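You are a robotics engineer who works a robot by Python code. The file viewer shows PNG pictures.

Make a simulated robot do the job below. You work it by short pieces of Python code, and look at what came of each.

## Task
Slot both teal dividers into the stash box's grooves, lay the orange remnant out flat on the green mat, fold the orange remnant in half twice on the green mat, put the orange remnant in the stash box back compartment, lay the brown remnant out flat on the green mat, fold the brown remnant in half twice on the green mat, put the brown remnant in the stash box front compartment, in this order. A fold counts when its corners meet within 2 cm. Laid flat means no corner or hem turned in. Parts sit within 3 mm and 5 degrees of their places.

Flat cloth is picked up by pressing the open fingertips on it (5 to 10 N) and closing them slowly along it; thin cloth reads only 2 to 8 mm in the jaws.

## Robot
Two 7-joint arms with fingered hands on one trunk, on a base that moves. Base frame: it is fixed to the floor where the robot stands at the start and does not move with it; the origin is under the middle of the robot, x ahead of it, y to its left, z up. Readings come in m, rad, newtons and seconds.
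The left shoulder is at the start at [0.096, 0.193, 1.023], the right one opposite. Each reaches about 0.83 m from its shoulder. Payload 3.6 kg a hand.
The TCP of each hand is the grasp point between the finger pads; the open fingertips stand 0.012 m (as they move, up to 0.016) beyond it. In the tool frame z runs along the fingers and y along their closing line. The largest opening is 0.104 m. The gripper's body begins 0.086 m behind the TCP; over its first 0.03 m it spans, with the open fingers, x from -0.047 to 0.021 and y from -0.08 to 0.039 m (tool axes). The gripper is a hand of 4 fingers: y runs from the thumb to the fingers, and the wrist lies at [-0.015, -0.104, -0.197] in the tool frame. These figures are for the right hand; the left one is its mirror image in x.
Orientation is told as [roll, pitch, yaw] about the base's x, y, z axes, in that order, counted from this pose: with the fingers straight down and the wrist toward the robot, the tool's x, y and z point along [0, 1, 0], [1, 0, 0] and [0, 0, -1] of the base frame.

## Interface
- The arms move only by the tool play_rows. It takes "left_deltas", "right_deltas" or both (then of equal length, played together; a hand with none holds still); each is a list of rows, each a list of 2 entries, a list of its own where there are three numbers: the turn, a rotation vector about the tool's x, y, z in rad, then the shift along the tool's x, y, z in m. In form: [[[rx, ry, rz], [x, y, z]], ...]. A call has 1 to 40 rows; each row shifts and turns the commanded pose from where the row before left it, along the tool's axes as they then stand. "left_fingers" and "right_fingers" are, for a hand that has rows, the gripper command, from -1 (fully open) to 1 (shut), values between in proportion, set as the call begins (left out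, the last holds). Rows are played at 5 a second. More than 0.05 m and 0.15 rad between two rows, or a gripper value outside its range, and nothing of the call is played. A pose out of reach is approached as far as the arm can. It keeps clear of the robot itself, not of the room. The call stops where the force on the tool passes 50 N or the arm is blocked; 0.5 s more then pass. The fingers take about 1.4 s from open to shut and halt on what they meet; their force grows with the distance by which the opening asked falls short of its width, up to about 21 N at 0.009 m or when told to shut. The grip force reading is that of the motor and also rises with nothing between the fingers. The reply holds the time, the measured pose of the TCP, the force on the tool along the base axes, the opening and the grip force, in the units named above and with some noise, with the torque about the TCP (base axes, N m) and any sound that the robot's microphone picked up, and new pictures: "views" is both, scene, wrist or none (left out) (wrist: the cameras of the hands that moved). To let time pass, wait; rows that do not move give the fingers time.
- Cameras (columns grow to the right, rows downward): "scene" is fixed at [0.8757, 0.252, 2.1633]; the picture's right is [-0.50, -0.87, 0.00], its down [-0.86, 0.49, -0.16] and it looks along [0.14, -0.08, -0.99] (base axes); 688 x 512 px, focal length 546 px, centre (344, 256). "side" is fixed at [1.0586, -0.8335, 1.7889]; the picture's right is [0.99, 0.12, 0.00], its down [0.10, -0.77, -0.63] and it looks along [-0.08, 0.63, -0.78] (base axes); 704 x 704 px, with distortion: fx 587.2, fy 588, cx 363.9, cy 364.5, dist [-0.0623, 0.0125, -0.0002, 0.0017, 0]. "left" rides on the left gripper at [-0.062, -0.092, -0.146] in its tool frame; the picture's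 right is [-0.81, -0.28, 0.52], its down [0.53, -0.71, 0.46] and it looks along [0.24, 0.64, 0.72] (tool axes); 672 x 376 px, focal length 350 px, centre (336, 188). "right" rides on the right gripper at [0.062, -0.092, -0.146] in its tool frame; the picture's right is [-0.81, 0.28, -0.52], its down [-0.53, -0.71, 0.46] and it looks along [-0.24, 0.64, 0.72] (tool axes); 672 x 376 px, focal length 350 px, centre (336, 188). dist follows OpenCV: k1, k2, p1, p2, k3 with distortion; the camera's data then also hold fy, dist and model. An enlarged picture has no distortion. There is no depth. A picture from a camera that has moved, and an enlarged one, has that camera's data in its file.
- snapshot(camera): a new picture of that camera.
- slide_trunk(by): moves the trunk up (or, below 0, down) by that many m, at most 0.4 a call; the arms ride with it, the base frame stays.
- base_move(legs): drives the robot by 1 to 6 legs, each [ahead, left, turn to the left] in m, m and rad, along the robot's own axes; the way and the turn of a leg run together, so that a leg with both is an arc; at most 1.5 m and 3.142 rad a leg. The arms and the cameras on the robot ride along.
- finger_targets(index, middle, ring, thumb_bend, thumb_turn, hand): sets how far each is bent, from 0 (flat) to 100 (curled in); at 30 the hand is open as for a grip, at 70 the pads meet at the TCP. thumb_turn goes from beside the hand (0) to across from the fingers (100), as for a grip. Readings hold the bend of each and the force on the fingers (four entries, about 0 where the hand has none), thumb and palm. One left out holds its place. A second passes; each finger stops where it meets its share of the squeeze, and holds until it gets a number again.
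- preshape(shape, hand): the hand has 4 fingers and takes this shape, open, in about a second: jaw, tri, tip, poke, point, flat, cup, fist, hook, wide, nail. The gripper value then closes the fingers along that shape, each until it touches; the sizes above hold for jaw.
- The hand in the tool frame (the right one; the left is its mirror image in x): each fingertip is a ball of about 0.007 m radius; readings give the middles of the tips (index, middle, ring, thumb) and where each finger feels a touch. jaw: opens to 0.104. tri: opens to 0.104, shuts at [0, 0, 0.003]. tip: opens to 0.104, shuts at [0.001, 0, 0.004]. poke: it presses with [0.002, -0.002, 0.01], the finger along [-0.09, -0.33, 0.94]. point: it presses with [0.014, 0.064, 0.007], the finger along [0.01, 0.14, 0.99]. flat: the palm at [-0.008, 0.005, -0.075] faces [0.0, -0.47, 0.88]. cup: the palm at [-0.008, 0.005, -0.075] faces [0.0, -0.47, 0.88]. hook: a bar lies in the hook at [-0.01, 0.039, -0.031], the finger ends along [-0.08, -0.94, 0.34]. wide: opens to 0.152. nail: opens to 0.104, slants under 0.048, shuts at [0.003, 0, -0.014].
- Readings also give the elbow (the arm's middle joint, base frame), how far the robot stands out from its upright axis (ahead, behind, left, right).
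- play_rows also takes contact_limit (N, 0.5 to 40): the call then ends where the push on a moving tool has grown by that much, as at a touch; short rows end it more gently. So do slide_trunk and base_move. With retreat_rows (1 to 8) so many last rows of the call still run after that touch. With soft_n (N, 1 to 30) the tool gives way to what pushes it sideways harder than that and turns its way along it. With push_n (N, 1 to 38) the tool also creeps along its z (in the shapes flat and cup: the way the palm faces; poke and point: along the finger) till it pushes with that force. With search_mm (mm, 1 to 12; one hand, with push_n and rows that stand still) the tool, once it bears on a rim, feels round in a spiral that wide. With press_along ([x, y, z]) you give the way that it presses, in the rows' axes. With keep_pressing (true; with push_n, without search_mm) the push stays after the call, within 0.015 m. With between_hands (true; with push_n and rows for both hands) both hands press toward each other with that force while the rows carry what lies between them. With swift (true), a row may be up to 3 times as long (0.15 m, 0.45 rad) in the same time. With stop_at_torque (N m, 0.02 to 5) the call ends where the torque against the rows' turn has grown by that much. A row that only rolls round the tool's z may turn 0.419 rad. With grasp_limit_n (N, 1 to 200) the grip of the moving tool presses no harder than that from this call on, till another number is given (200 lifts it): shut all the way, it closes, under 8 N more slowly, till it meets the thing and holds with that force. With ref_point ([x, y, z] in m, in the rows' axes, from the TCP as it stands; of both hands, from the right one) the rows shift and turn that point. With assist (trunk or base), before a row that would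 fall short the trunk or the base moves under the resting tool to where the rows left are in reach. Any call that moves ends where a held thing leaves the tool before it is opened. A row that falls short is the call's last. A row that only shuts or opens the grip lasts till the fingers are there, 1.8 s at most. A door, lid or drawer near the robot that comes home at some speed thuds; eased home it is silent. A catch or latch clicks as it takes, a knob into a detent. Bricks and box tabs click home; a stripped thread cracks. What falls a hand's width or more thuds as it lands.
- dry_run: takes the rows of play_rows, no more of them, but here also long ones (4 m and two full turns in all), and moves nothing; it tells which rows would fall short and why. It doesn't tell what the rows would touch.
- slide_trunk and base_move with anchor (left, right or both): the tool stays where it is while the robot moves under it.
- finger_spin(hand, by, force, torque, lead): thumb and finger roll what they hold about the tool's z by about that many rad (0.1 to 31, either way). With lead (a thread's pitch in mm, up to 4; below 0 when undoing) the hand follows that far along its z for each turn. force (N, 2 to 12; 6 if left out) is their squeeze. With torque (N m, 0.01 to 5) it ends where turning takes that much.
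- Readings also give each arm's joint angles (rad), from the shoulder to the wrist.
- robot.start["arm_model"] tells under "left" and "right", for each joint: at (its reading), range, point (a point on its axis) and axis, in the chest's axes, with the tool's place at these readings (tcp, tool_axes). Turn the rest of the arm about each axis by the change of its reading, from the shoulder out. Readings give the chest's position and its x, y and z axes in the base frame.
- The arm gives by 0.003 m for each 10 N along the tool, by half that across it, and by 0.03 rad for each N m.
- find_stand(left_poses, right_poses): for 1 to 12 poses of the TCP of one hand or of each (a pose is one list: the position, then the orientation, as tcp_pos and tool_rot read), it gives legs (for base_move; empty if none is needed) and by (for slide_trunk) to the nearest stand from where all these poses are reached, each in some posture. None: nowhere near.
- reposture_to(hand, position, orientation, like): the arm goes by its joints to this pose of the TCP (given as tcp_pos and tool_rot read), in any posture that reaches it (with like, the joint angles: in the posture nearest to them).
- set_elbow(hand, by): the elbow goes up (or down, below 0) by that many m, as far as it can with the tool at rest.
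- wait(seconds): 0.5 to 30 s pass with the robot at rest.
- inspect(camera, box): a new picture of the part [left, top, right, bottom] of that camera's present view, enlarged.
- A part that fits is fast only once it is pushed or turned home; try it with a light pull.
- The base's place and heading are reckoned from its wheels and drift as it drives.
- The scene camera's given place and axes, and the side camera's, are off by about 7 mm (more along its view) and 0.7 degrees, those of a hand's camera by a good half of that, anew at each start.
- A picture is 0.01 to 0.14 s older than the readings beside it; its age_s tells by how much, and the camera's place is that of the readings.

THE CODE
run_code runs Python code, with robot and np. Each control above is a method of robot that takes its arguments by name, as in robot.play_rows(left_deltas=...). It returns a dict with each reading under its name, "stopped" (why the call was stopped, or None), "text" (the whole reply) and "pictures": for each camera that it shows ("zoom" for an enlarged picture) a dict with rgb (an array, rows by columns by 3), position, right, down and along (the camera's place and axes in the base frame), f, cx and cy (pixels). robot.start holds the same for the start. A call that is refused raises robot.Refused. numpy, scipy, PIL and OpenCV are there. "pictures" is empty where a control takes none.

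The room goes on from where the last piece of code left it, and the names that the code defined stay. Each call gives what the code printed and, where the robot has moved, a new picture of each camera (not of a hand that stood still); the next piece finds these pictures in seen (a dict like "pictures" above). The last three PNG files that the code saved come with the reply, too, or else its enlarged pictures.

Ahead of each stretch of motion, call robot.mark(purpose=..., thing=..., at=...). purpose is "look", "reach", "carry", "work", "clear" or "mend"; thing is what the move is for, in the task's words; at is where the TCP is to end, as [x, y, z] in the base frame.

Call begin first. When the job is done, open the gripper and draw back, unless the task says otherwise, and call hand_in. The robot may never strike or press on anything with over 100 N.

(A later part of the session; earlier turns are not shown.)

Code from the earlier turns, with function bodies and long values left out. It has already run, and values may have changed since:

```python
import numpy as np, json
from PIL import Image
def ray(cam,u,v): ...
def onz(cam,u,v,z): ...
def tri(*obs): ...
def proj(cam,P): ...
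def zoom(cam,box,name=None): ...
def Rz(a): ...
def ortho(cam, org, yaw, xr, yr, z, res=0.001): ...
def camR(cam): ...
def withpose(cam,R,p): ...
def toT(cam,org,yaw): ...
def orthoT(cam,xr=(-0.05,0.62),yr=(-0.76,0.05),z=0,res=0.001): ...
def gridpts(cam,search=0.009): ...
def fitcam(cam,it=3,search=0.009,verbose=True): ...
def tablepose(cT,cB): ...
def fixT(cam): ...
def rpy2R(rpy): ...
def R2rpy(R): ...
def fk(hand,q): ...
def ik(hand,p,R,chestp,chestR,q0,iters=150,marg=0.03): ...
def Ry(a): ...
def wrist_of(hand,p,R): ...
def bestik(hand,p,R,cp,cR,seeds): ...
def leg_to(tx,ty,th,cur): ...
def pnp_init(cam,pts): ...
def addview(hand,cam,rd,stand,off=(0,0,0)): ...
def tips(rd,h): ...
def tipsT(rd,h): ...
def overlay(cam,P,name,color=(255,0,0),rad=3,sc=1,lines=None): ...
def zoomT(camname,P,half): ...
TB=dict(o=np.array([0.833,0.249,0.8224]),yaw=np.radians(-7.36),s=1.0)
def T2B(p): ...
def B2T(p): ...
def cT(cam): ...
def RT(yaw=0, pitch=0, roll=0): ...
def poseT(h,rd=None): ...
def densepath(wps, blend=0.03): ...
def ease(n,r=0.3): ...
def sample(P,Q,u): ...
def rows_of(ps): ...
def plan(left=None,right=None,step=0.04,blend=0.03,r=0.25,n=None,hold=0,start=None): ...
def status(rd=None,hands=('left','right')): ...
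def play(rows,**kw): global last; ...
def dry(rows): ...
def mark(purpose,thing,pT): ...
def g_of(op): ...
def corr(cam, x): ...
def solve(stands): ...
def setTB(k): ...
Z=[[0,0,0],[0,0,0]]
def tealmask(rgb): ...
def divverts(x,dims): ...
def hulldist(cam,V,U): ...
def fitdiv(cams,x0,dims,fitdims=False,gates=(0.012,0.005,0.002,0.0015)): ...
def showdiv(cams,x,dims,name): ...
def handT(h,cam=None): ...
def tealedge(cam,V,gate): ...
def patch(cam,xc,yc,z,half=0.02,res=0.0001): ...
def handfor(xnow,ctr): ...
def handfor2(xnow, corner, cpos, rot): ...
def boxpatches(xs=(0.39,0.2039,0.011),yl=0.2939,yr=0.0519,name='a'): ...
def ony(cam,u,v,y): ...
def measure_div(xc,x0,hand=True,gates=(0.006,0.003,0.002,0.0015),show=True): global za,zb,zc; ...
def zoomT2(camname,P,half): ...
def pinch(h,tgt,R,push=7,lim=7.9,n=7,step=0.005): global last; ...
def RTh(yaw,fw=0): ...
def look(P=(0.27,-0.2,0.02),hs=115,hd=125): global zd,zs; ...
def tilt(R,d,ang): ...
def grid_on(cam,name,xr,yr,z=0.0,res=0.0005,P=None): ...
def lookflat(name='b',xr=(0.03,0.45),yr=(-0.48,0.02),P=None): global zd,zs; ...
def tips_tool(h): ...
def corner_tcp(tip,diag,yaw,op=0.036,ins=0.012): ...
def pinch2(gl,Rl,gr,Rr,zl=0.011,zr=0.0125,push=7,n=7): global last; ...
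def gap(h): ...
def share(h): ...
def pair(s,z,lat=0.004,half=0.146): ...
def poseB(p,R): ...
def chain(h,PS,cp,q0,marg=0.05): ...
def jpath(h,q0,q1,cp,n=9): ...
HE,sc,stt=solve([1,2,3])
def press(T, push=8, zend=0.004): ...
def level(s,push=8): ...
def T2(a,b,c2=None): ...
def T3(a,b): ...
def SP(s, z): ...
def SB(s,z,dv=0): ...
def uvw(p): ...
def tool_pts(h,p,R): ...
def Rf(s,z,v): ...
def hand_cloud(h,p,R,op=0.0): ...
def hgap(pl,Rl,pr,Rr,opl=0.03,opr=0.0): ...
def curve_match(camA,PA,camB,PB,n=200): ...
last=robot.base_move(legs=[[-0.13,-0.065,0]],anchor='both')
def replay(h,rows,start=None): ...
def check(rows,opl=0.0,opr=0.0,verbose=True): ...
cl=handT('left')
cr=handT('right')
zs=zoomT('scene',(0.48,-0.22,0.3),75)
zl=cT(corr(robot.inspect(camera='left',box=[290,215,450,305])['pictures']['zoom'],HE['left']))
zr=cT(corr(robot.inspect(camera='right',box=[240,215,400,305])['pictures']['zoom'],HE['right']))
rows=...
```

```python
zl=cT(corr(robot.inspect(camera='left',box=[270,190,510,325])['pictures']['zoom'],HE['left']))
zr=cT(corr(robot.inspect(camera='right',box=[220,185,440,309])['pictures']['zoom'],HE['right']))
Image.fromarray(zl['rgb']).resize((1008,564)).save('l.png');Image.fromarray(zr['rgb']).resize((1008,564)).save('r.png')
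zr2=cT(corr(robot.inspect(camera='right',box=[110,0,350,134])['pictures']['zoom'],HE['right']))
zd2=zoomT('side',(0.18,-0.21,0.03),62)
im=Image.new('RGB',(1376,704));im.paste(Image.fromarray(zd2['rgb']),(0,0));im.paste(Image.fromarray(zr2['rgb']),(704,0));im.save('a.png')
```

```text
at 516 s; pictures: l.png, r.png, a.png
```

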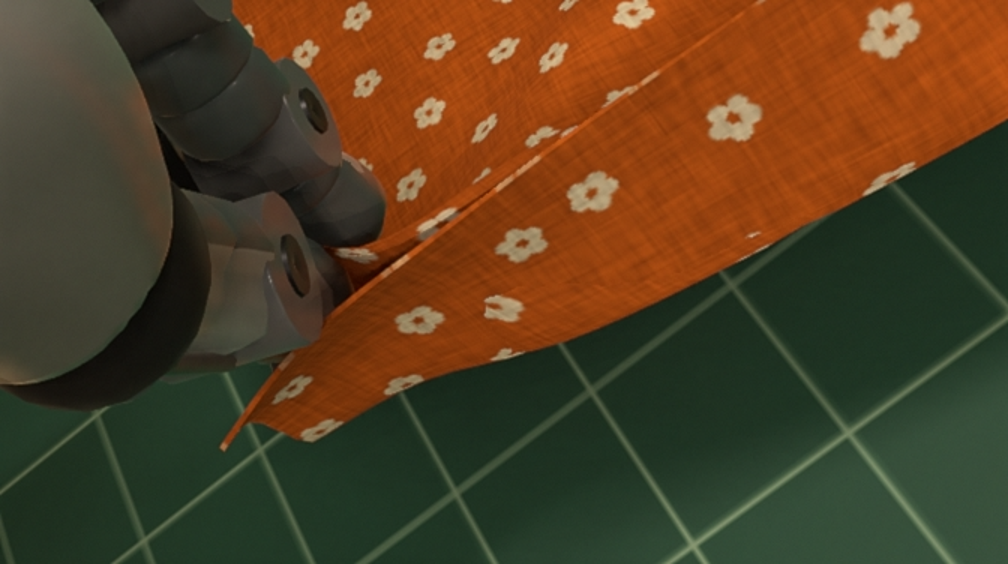

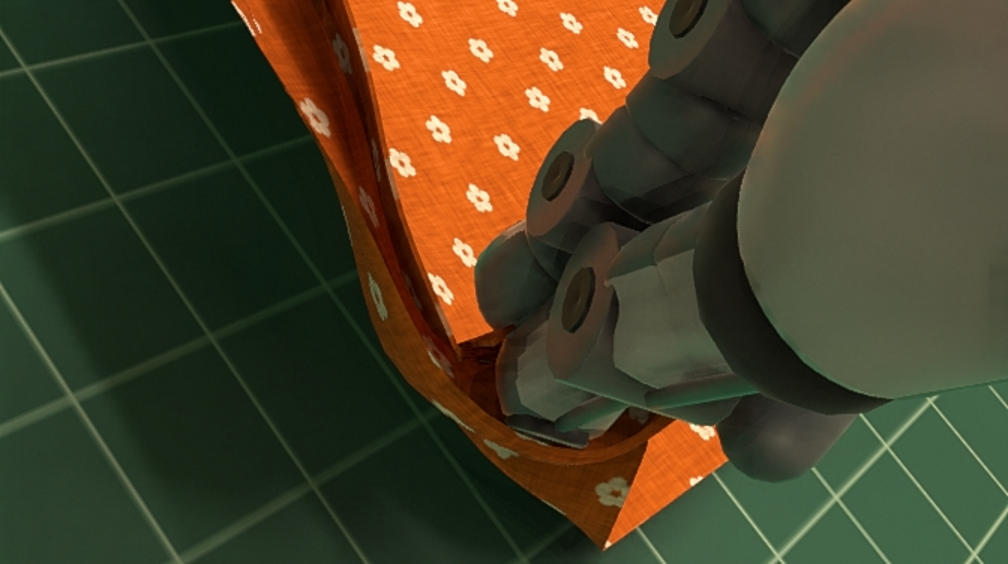

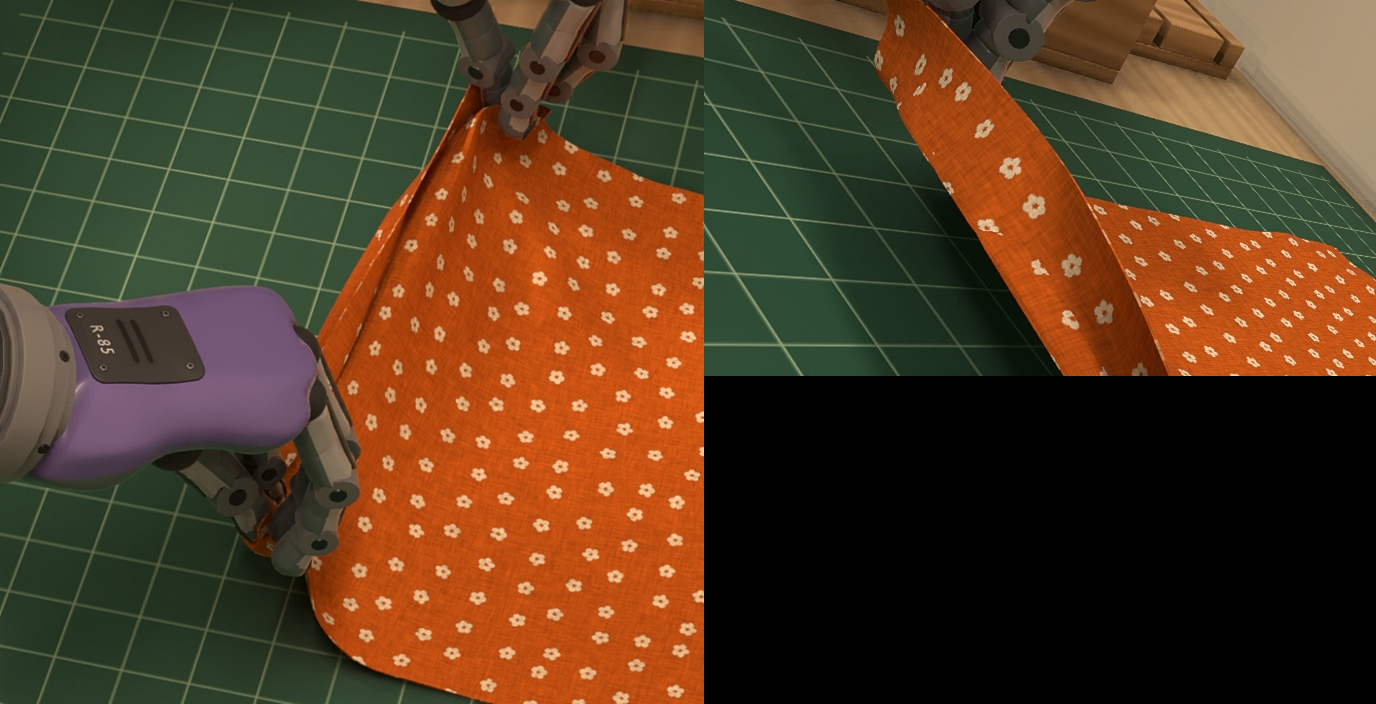

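```python
RL=RT(-0.12,-0.4);RR=RT(0.2,-0.4)
rows=plan(left=[((0.226,-0.092,0.019),RL)],right=[((0.178,-0.311,0.019),RR)],n=8)
if check(rows):
    mark('mend','orange remnant',(0.2,-0.2,0.02))
    play(rows,contact_limit=5)
    lookflat('b',(0.06,0.52),(-0.42,0.02))
```

```text
rows 8 min gap 0.062 at 7 dist [0.224 0.228] | every row is in reach
left T [ 0.2277 -0.0919  0.0205] rpy [ 0.     0.398 -0.123] F [-0.6 -0.3  0.2] M [-0.01, -0.01, 0.01] open 0.0 grip 10.0 ff [0.0, 0.1, 0.1, 0.1, 0.0, 0.0] elbow [0.05 0.14 0.36] q [ 2.4   0.63 -2.13  1.78  1.49 -1.01  1.04]
right T [ 0.1778 -0.3118  0.0175] rpy [-0.     0.405  0.205] F [-0.4  0.1 -1. ] M [0.0, -0.02, 0.01] open 0.0 grip 10.1 ff [0.0, 0.0, 0.0, 0.0, 0.0, 0.0] elbow [ 0.04 -0.59  0.25] q [ 1.92  0.73 -1.52  1.97  1.19 -1.43  1.06]
  > left joints allow a turn about the tool's z of: [2.094, -2.094]
  > right joints allow a turn about the tool's z of: [2.618, -2.618]
  > stops so far: 1, the hardest at 63 N
at 520 s; pictures: scene, right, left, side, b.png, a.png
```

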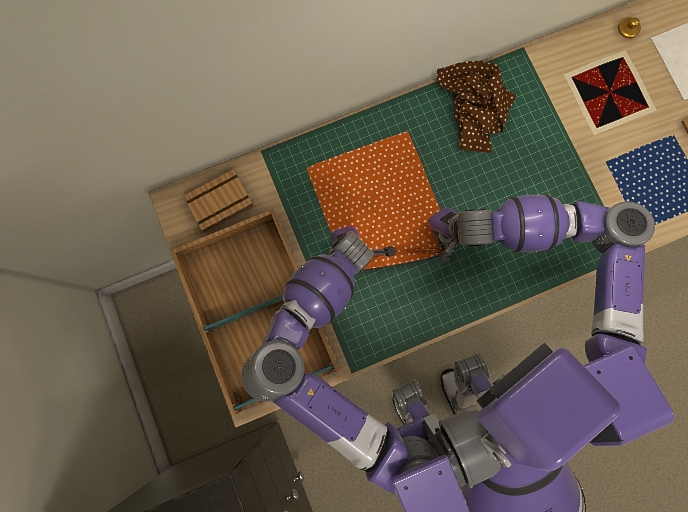

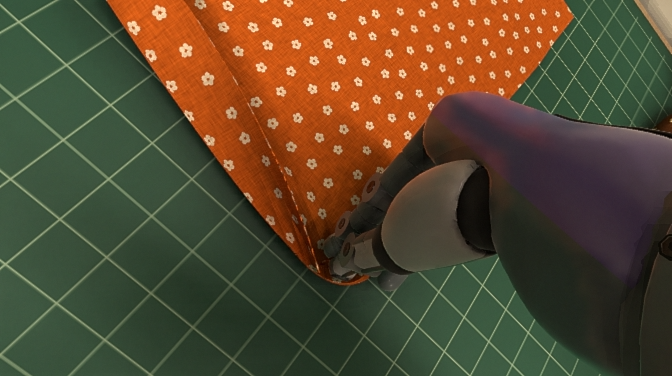

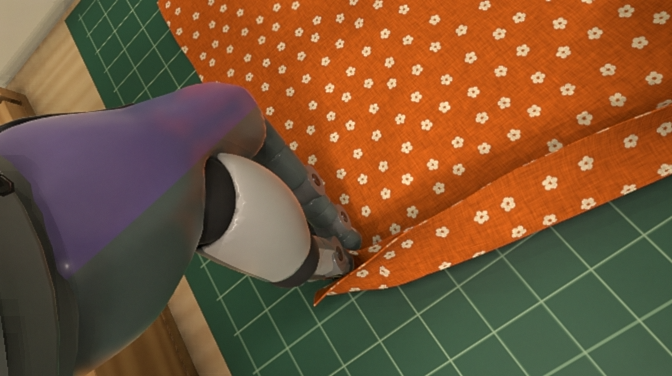

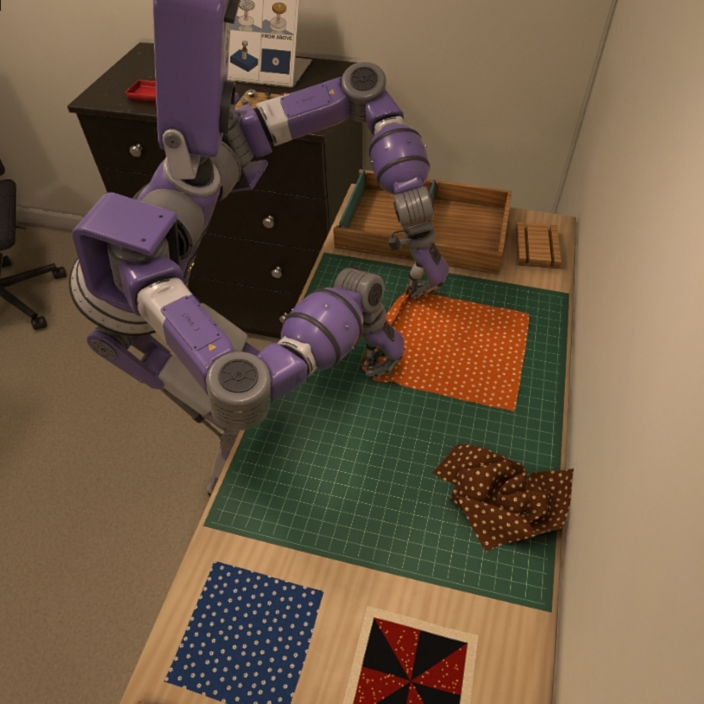

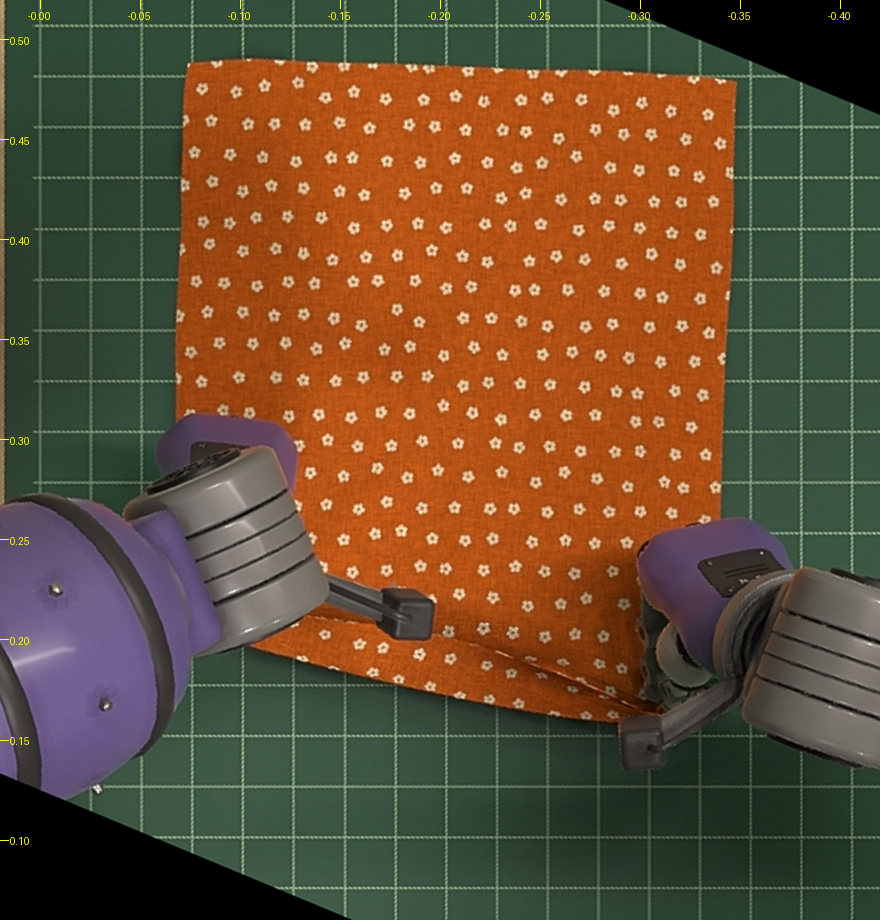

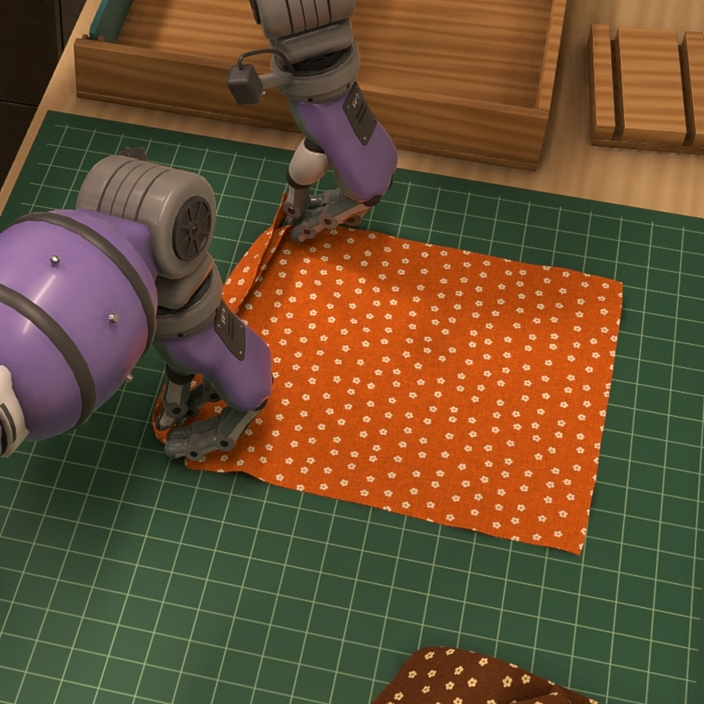

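```python
W={}
for h in('left','right'):
    p,R=poseT(h);q=p-0.025*R[:,1];q[2]-=0.003
    W[h]=[(q,R),(q+[-0.02,0,0.004],R)]
mark('mend','orange remnant',W['left'][-1][0])
play(plan(**W,n=6,blend=0.005,r=0.15),left_fingers=g_of(0.045),right_fingers=g_of(0.045))
lookflat('b',(0.06,0.52),(-0.42,0.02))
```

```text
left T [ 0.1836 -0.0885  0.0304] rpy [ 0.     0.398 -0.122] F [-0.4 -0.2 -0.4] M [-0.02, -0.01, -0.01] open 0.045 grip 0.1 ff [0.0, 0.0, 0.1, 0.0, 0.1, 0.0] elbow [0.04 0.16 0.37] q [ 2.47  0.7  -2.17  1.97  1.44 -1.02  1.17]
right T [ 0.1374 -0.3145  0.0296] rpy [-0.001  0.403  0.203] F [0.8 0.7 0.5] M [-0.01, -0.02, -0.02] open 0.0442 grip 0.0 ff [0.1, 0.0, 0.0, 0.0, 0.0, 0.0] elbow [ 0.03 -0.61  0.25] q [ 1.92  0.79 -1.51  2.14  1.18 -1.48  1.16]
  > left joints allow a turn about the tool's z of: [2.618, -2.618]
  > right joints allow a turn about the tool's z of: [2.443, -3.665]
  > stops so far: 1, the hardest at 63 N
at 523 s; pictures: scene, right, left, side, b.png, a.png
```

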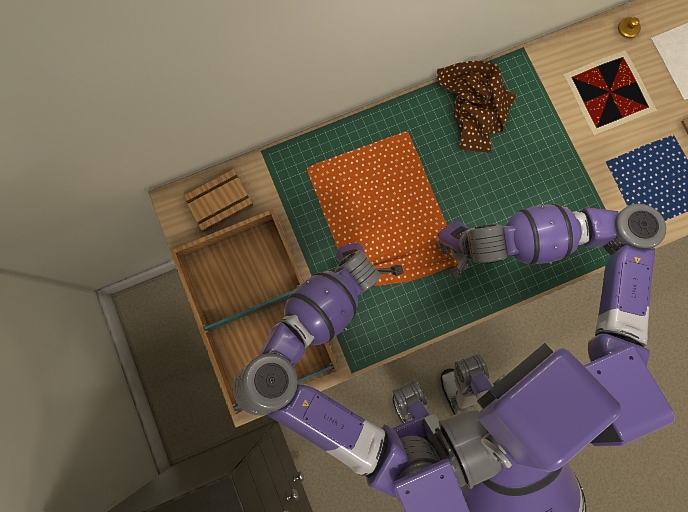

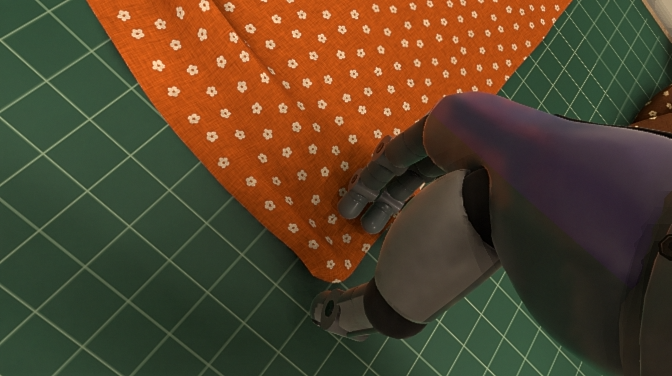

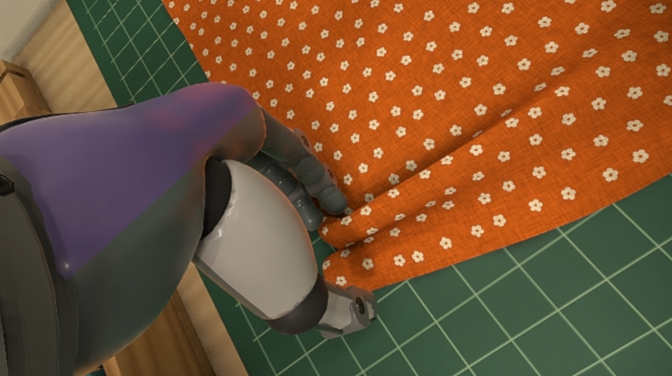

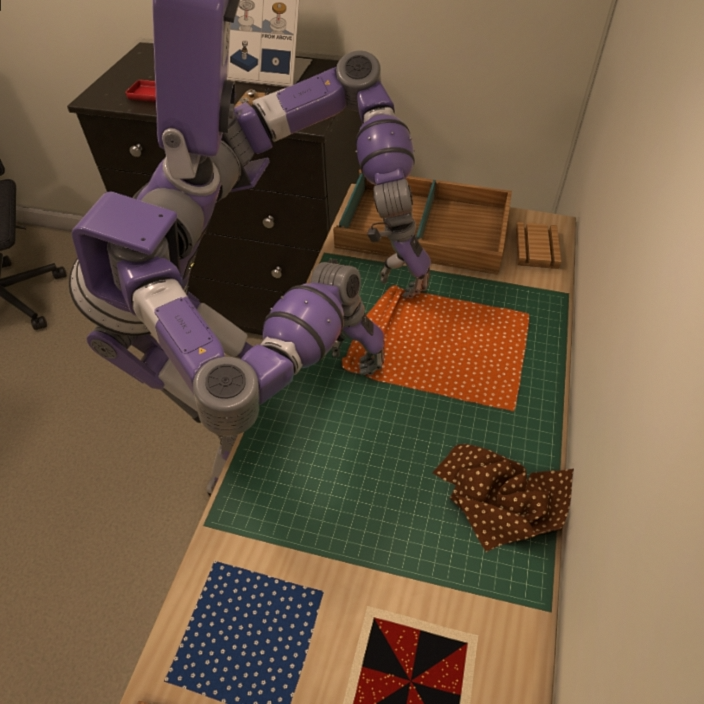

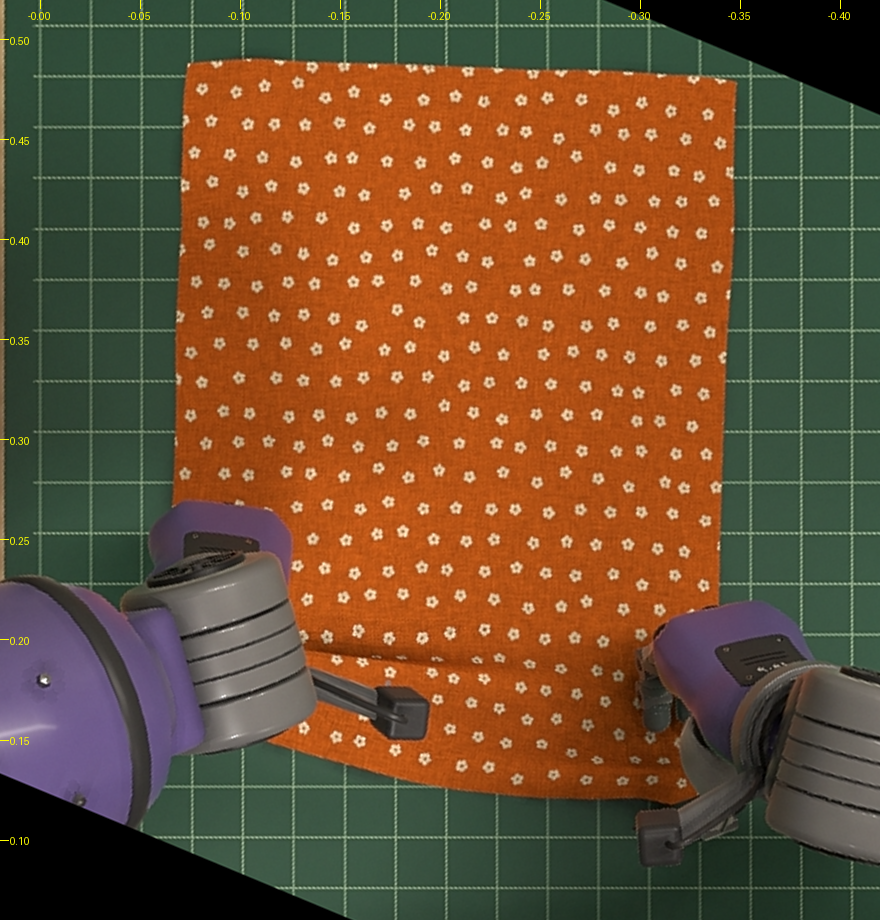

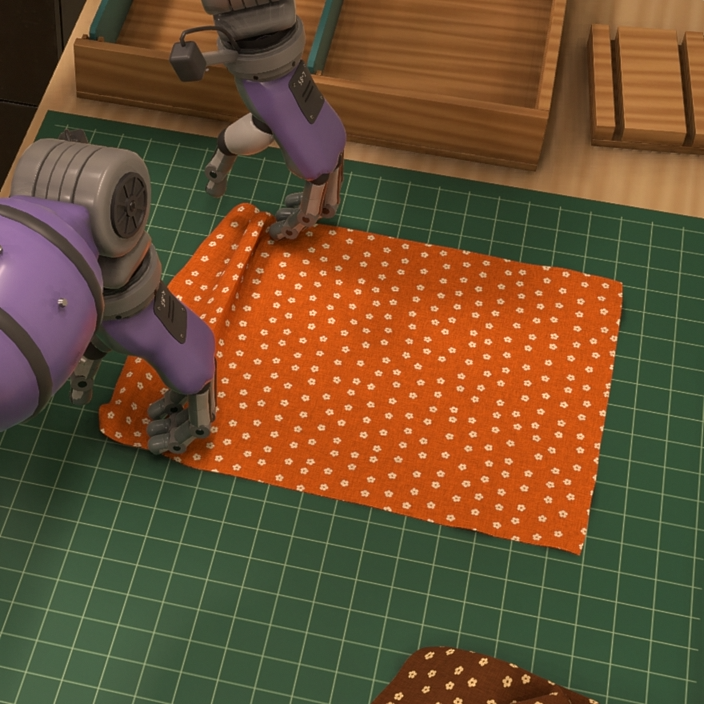

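```python
zl=cT(corr(robot.inspect(camera='left',box=[280,190,480,302])['pictures']['zoom'],HE['left']))
zr=cT(corr(robot.inspect(camera='right',box=[240,200,420,301])['pictures']['zoom'],HE['right']))
Image.fromarray(zl['rgb']).resize((1008,564)).save('l.png');Image.fromarray(zr['rgb']).resize((1008,564)).save('r.png')
z1=zoomT('side',(0.17,-0.08,0.01),25);z2=zoomT('side',(0.125,-0.32,0.01),25)
Image.fromarray(np.hstack([z1['rgb'],z2['rgb']])).save('a.png')
```

```text
at 523 s; pictures: l.png, r.png, a.png
```

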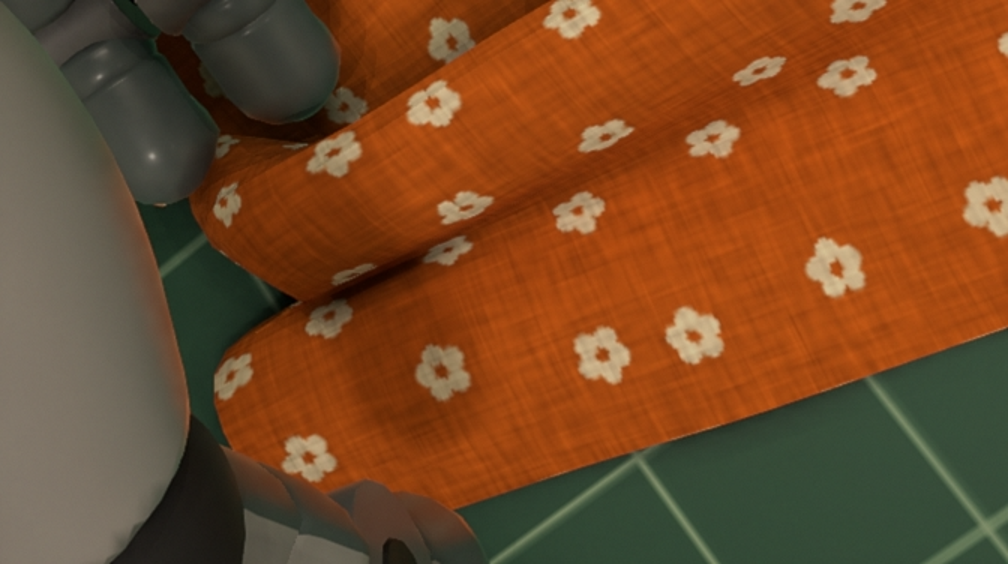

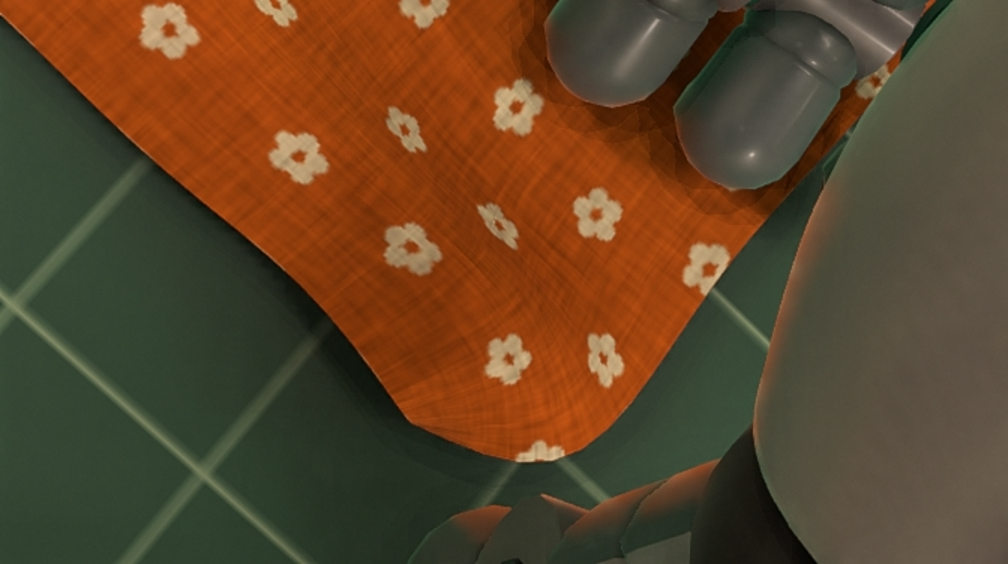

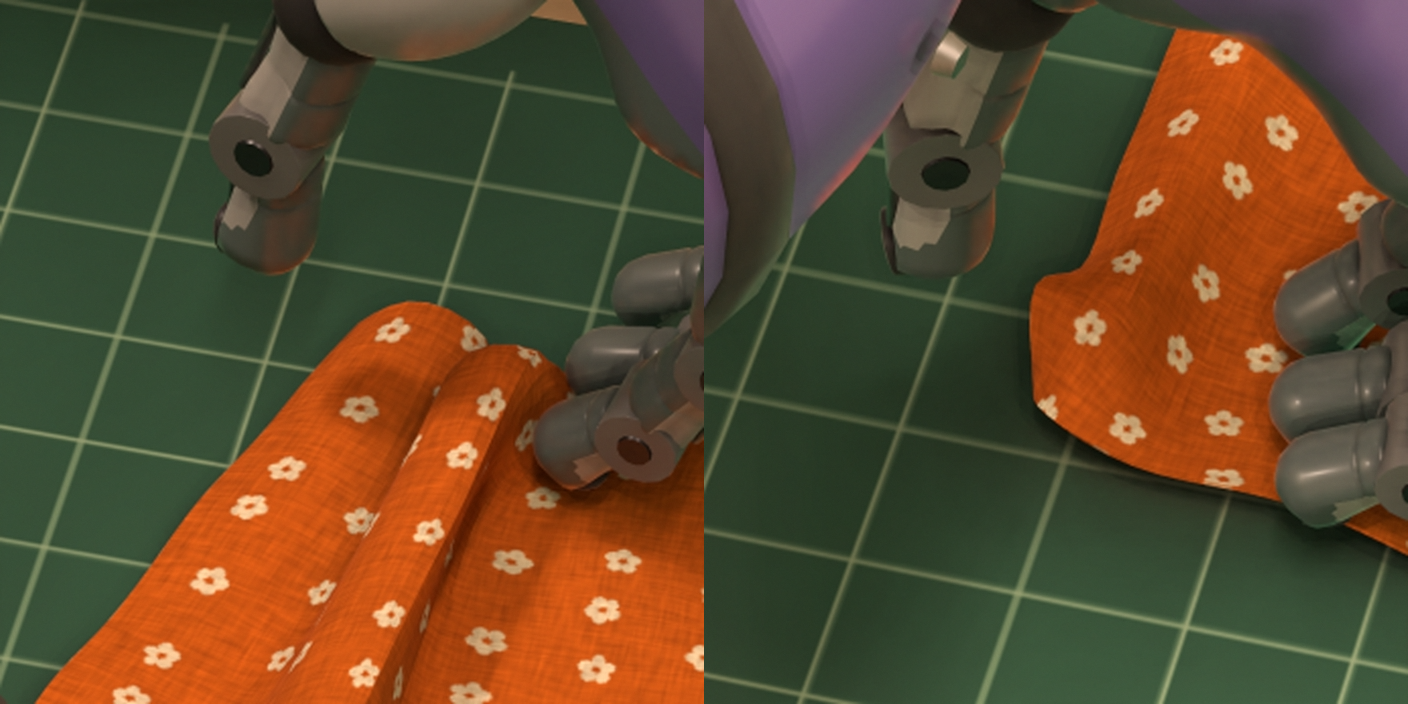

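```python
rl=robot.snapshot(camera='left')['pictures']['left'];rr=robot.snapshot(camera='right')['pictures']['right']
old=dict(TB)
addview('left',rl,last,4);addview('right',rr,last,4)
HE2,sc2,stt2=solve([1,2,3,4]);print(stt2[3],stt2[4],sc2,sc)
```

```text
n 16 rms px 0.05980315838231071
left table [0.8338 0.2468 0.8221] [-0.3856  0.2813 -7.2508]
n 43 rms px 0.06916083711940402
right table [0.8383 0.246  0.8218] [-0.0477 -0.0394 -7.5916]
[-0.5 -0.7  0.4  0.1  1.8 -0.8] [ 0.   0.1  0.5 -0.2  0.3 -0.2] [-0.3  0.1 -0.5  1.2  0.5 -0.4] [ 0.1 -0.3 -0.2 -0.5  1.  -0.3] [ 0.3 -0.4 -0.1  0.5 -1.   0.1] [ 0.5 -0.4 -0.3 -0.3  0.7  0.6] [ 0.1  0.1 -0.   0.3 -0.7  0.6] [ 0.1  1.2  0.4  0.4 -0.7 -0.2] [-0.1  0.1 -0.2 -0.4  0.7  0.4] [-0.7  0.5] [0.  0.1] [-0.5  1.4] [-0.7 -0.2] [-0.1 -0.8] [ 1.8 -0.3] [ 0.5 -1. ] [-0.1  0.6] [-0.1  1.4] [0.1 0.3] [0. 0.] [-0.   0.1] [ 0.1 -0. ] [-0.   0.2] [-0.2  0.5] [-0.2  0.4] [ 0.2 -0.2] [-0.3 -1.3  0.4  0.5  0.8  0.5] [ 0.3 -0.3 -0.8 -2.2  0.4 -0.4] [-0.3] 
(array([0.8318, 0.2506, 0.8204]), np.float64(-0.12709773115089376)) (array([0.8328, 0.2495, 0.8204]), np.float64(-0.12755871705904068)) 0.9986142696310183 0.998387057414062
at 523 s; pictures: none, as the robot has not moved
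```

```python
HE,sc,stt=HE2,sc2,stt2;setTB(4)
zl=cT(corr(robot.inspect(camera='left',box=[280,190,480,302])['pictures']['zoom'],HE['left']))
zr=cT(corr(robot.inspect(camera='right',box=[240,200,420,301])['pictures']['zoom'],HE['right']))
k=2/3
print('hem L',onz(zl,455*k,510*k,0.002),onz(zl,1000*k,330*k,0.002))
for a,b in [((308,457),(392,330)),((443,372),(359,408)),((433,103),(461,455)),((602,354),(286,468))]: print(tri((zl,a[0]*k,a[1]*k),(z1,*b)))
for a,b in [((410,422),(1035-704,282)),((507,358),(1090-704,328)),((540,453),(1047-704,407)),((604,358),(1127-704,429)),((707,265),(1222-704,477))]: print(tri((zr,a[0]*k,a[1]*k),(z2,*b)))
print(tipsT(last,'left'),tipsT(last,'right'))
```

```text
hem L [ 0.1592 -0.0821  0.002 ] [ 0.1416 -0.1412  0.002 ]
(array([ 0.1729, -0.0737,  0.0101]), [0.0003, 0.0003])
(array([ 0.1714, -0.092 ,  0.0092]), [0.0003, 0.0003])
(array([ 0.1923, -0.1115,  0.0221]), [0.0002, 0.0002])
(array([ 0.1628, -0.1075,  0.0083]), [0.0001, 0.0001])
(array([ 0.1171, -0.3122,  0.0175]), [0.0009, 0.0009])
(array([ 0.1276, -0.3168,  0.0154]), [0.0001, 0.0001])
(array([ 0.1239, -0.328 ,  0.0091]), [0.0, 0.0])
(array([ 0.1361, -0.3278,  0.0074]), [0.0001, 0.0001])
(array([ 0.1518, -0.3315,  0.0054]), [0.0002, 0.0002])
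[[ 0.2084 -0.0964  0.0147]
 [ 0.2086 -0.08    0.0157]
 [ 0.2129 -0.0642  0.0187]
 [ 0.1529 -0.0842  0.0398]] [[ 0.1601 -0.3028  0.0149]
 [ 0.1643 -0.3192  0.014 ]
 [ 0.1692 -0.3358  0.0176]
 [ 0.1068 -0.3195  0.0394]]
at 523 s; pictures: 1126_zoom.png, 1127_zoom.png
```

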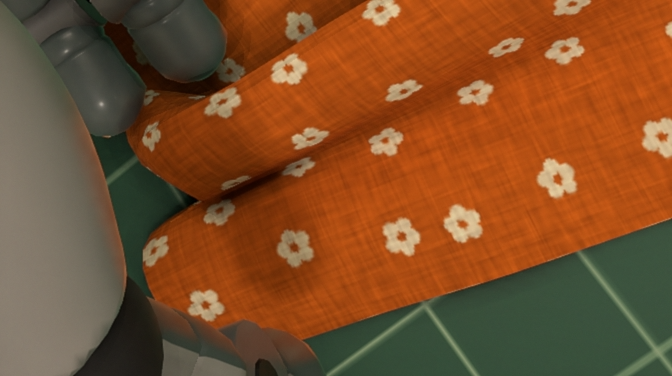

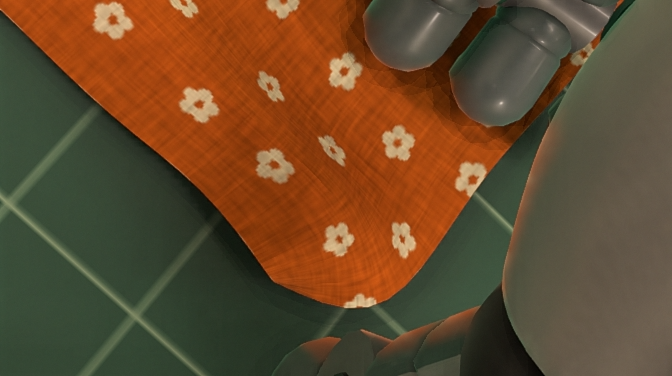

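```python
def down_of(h): return [float(x) for x in poseT(h)[1].T@np.array([0,0,-1.])]
def touch(hs,dz=0.012,lim=2):
    play(plan(**{h:[(poseT(h)[0]-[0,0,dz],poseT(h)[1])] for h in hs},step=0.005,r=0),contact_limit=lim)
def drag(D,push=3,step=0.01,pre=2):
    rows=plan(**{h:[(poseT(h)[0]+np.r_[d,0],poseT(h)[1])] for h,d in D.items()},step=step)
    rows={k:[Z]*pre+v for k,v in rows.items()}
    play(rows,push_n=push,press_along=down_of(list(D)[0]))
pl,Rl=poseT('left');pr,Rr=poseT('right')
tl=tipsT(last,'left')[:2].mean(0)
d=np.array([0.168,-0.088,0])-tl;d[2]=0
mark('mend','orange remnant',pl+d)
play(plan(left=[(pl+[0,0,0.018],Rl),(pl+d+[0,0,0.018],Rl),(pl+d+[0,0,-0.002],Rl)],right=[(pr+[0.002,0,-0.001],Rr)],step=0.02,blend=0.01))
touch(['left','right'],0.008)
drag({'left':(-0.05,0.006),'right':(0.025,0.008)})
print(tipsT(last,'left')[:2],tipsT(last,'right')[:2])
zr=cT(corr(robot.inspect(camera='right',box=[240,200,420,301])['pictures']['zoom'],HE['right']))
z1=zoomT('side',(0.15,-0.08,0.01),30);z2=zoomT('side',(0.135,-0.32,0.01),30)
Image.fromarray(np.hstack([z1['rgb'],z2['rgb']])).save('a.png');Image.fromarray(zr['rgb']).save('r.png')
```

```text
left T [ 0.1432 -0.0872  0.0287] rpy [ 0.001  0.397 -0.123] F [ 0.1  0.5 -0.1] M [0.02, 0.0, -0.01] open 0.045 grip 0.1 ff [0.1, 0.0, 0.0, 0.1, 0.0, 0.0] elbow [0.02 0.18 0.36] q [ 2.44  0.77 -2.13  2.13  1.34 -1.08  1.28]
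right T [ 0.1364 -0.3145  0.0274] rpy [-0.004  0.402  0.205] F [-0.1  0.4  0.2] M [0.0, 0.01, -0.01] open 0.0442 grip 0.2 ff [0.0, 0.0, 0.0, 0.1, 0.0, 0.0] elbow [ 0.03 -0.61  0.25] q [ 1.91  0.79 -1.51  2.14  1.18 -1.48  1.15]
  > left joints allow a turn about the tool's z of: [3.665, -2.443]
  > right joints allow a turn about the tool's z of: [2.443, -3.665]
  > stops so far: 1, the hardest at 63 N
STOPPED: stopped in row 2 (right hand): the force on the tool changed by as much as was asked; the commanded pose now lies on the row's line, as far along as the tool got
left T [ 0.1429 -0.087   0.0238] rpy [ 0.001  0.397 -0.123] F [ 0.4 -0.8  0.9] M [0.01, 0.0, 0.03] open 0.045 grip 0.1 ff [0.0, 0.0, 0.0, 0.1, 0.0, 0.0] elbow [0.03 0.18 0.36] q [ 2.43  0.77 -2.13  2.13  1.32 -1.08  1.29]
right T [ 0.1369 -0.3142  0.0221] rpy [-0.002  0.403  0.203] F [-0.2 -0.   0.3] M [0.03, -0.02, -0.02] open 0.0447 grip 0.1 ff [0.0, 0.0, 0.0, 0.0, 0.0, 0.0] elbow [ 0.03 -0.61  0.25] q [ 1.9   0.78 -1.52  2.13  1.16 -1.47  1.15]
  > left joints allow a turn about the tool's z of: [3.665, -2.443]
  > right joints allow a turn about the tool's z of: [2.443, -3.665]
  > stops so far: 1, the hardest at 63 N
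  > stopped in row 2 (right hand): the force on the tool changed by as much as was asked; the commanded pose now lies on the row's line, as far along as the tool got
left T [ 0.0944 -0.0817  0.0237] rpy [ 0.001  0.391 -0.119] F [1.4 0.1 4.9] M [-0.08, -0.15, -0.01] open 0.0459 grip 0.0 ff [0.1, 0.0, 0.0, 0.0, 0.0, 0.1] elbow [0.01 0.2  0.36] q [ 2.43  0.84 -2.14  2.33  1.22 -1.13  1.42]
right T [ 0.1597 -0.3065  0.0224] rpy [-0.001  0.403  0.205] F [-1.2 -0.4  3.8] M [0.03, -0.05, 0.01] open 0.0447 grip 0.0 ff [0.0, 0.0, 0.0, 0.0, 0.0, 0.2] elbow [ 0.04 -0.59  0.25] q [ 1.9   0.73 -1.5   2.03  1.18 -1.46  1.1 ]
  > left joints allow a turn about the tool's z of: [4.014, -2.269]
  > right joints allow a turn about the tool's z of: [2.443, -3.316]
  > stops so far: 1, the hardest at 63 N
[[ 0.1201 -0.0907  0.0092]
 [ 0.1215 -0.0758  0.0091]] [[ 0.1835 -0.2954  0.0074]
 [ 0.1877 -0.3118  0.0066]]
at 528 s; pictures: scene, right, left, side, a.png, r.png
```

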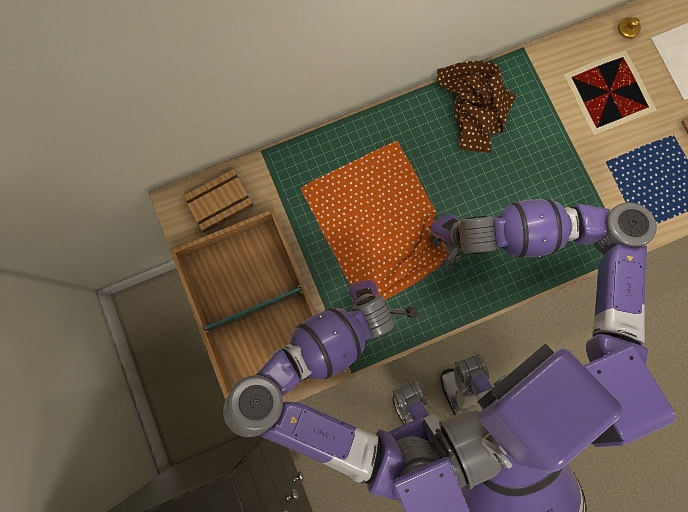

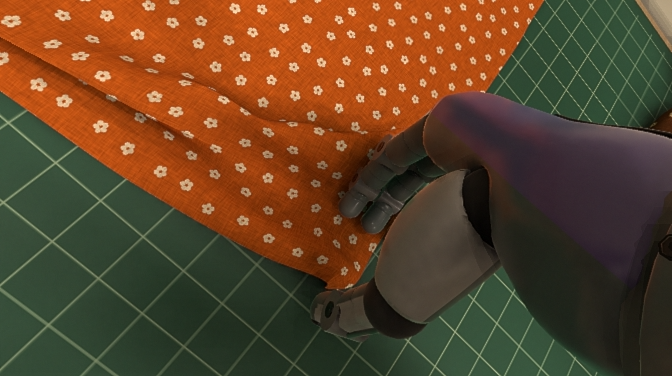

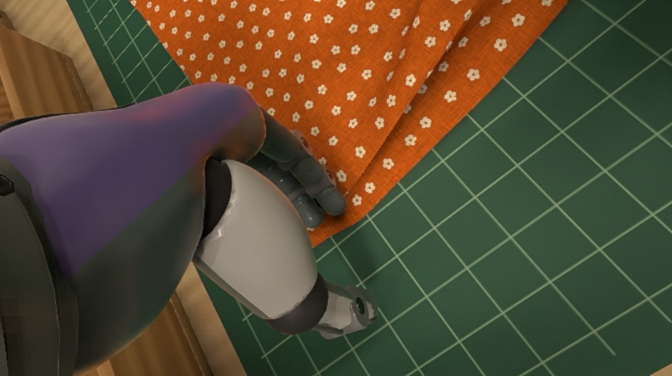

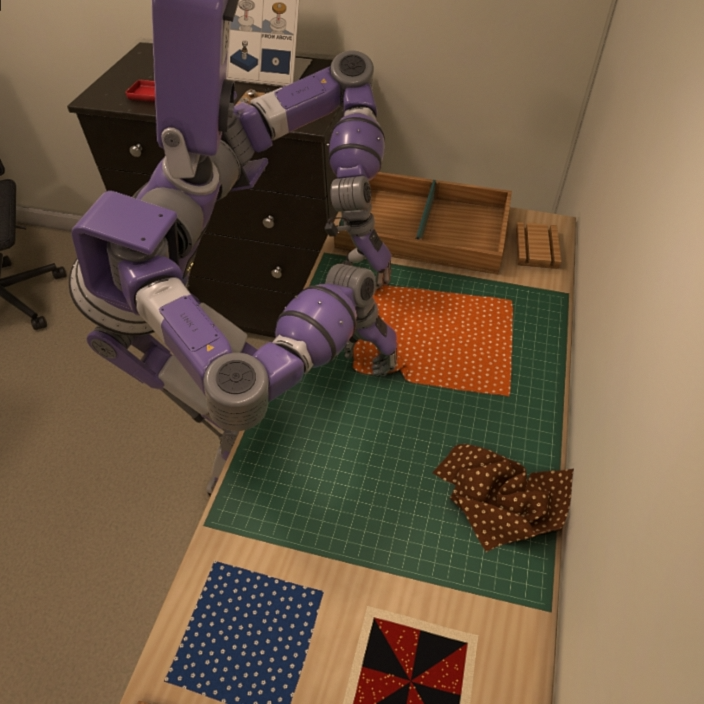

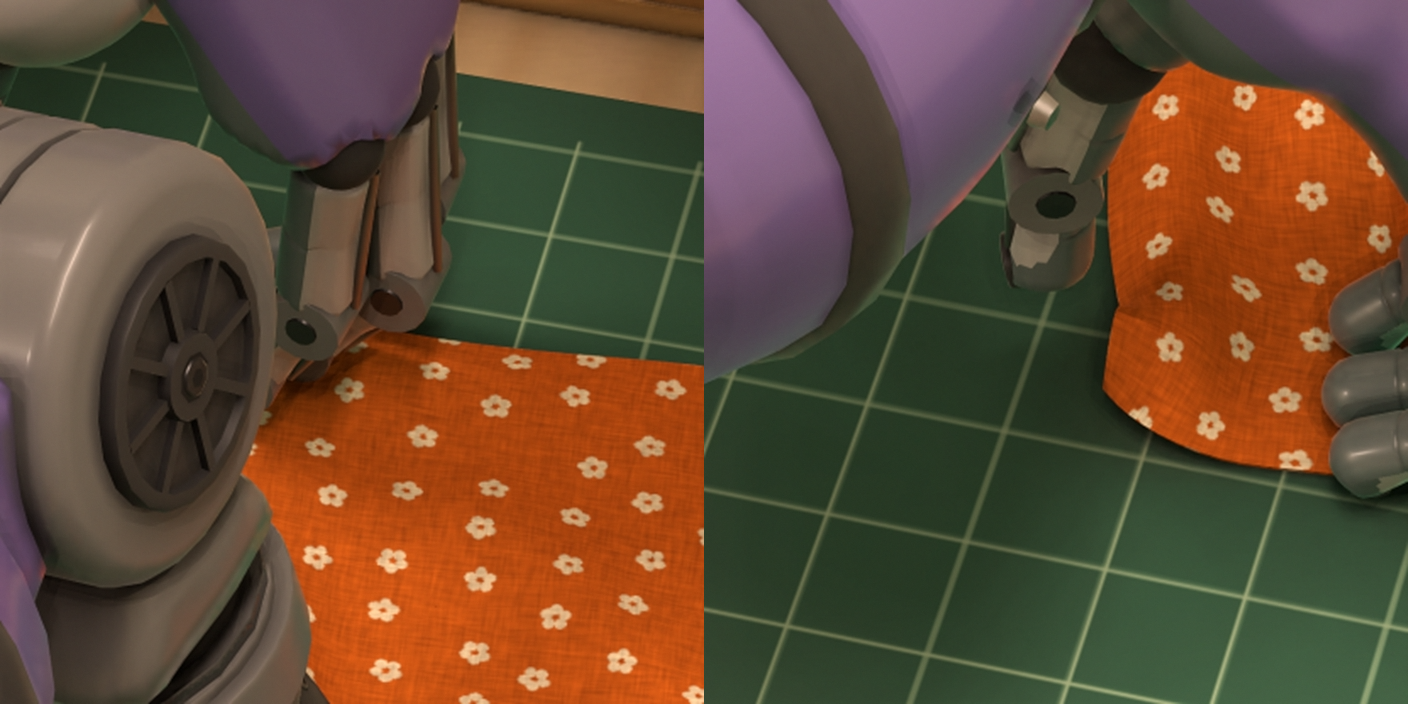

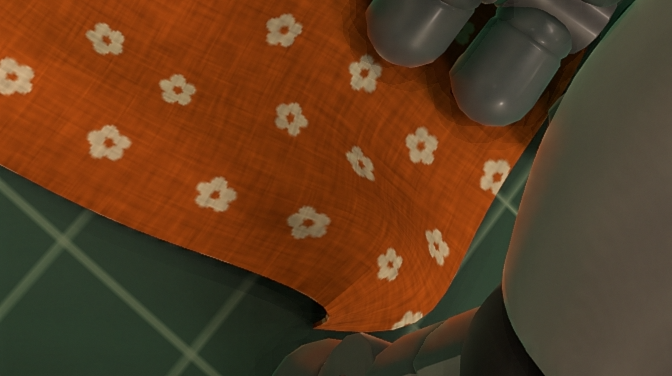

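```python
lookflat('b',(0.06,0.52),(-0.42,0.02))
print(tri((zr,315,328),(z2,1105-704,390)),tri((zr,325,315),(z2,1118-704,305)))
zl=cT(corr(robot.inspect(camera='left',box=[260,130,480,253])['pictures']['zoom'],HE['left']));Image.fromarray(zl['rgb']).resize((1008,564)).save('l.png')
```

```text
(array([ 0.142 , -0.3172,  0.0004]), [0.0001, 0.0001]) (array([ 0.1425, -0.311 ,  0.0172]), [0.0007, 0.0007])
at 528 s; pictures: b.png, a.png, l.png
```

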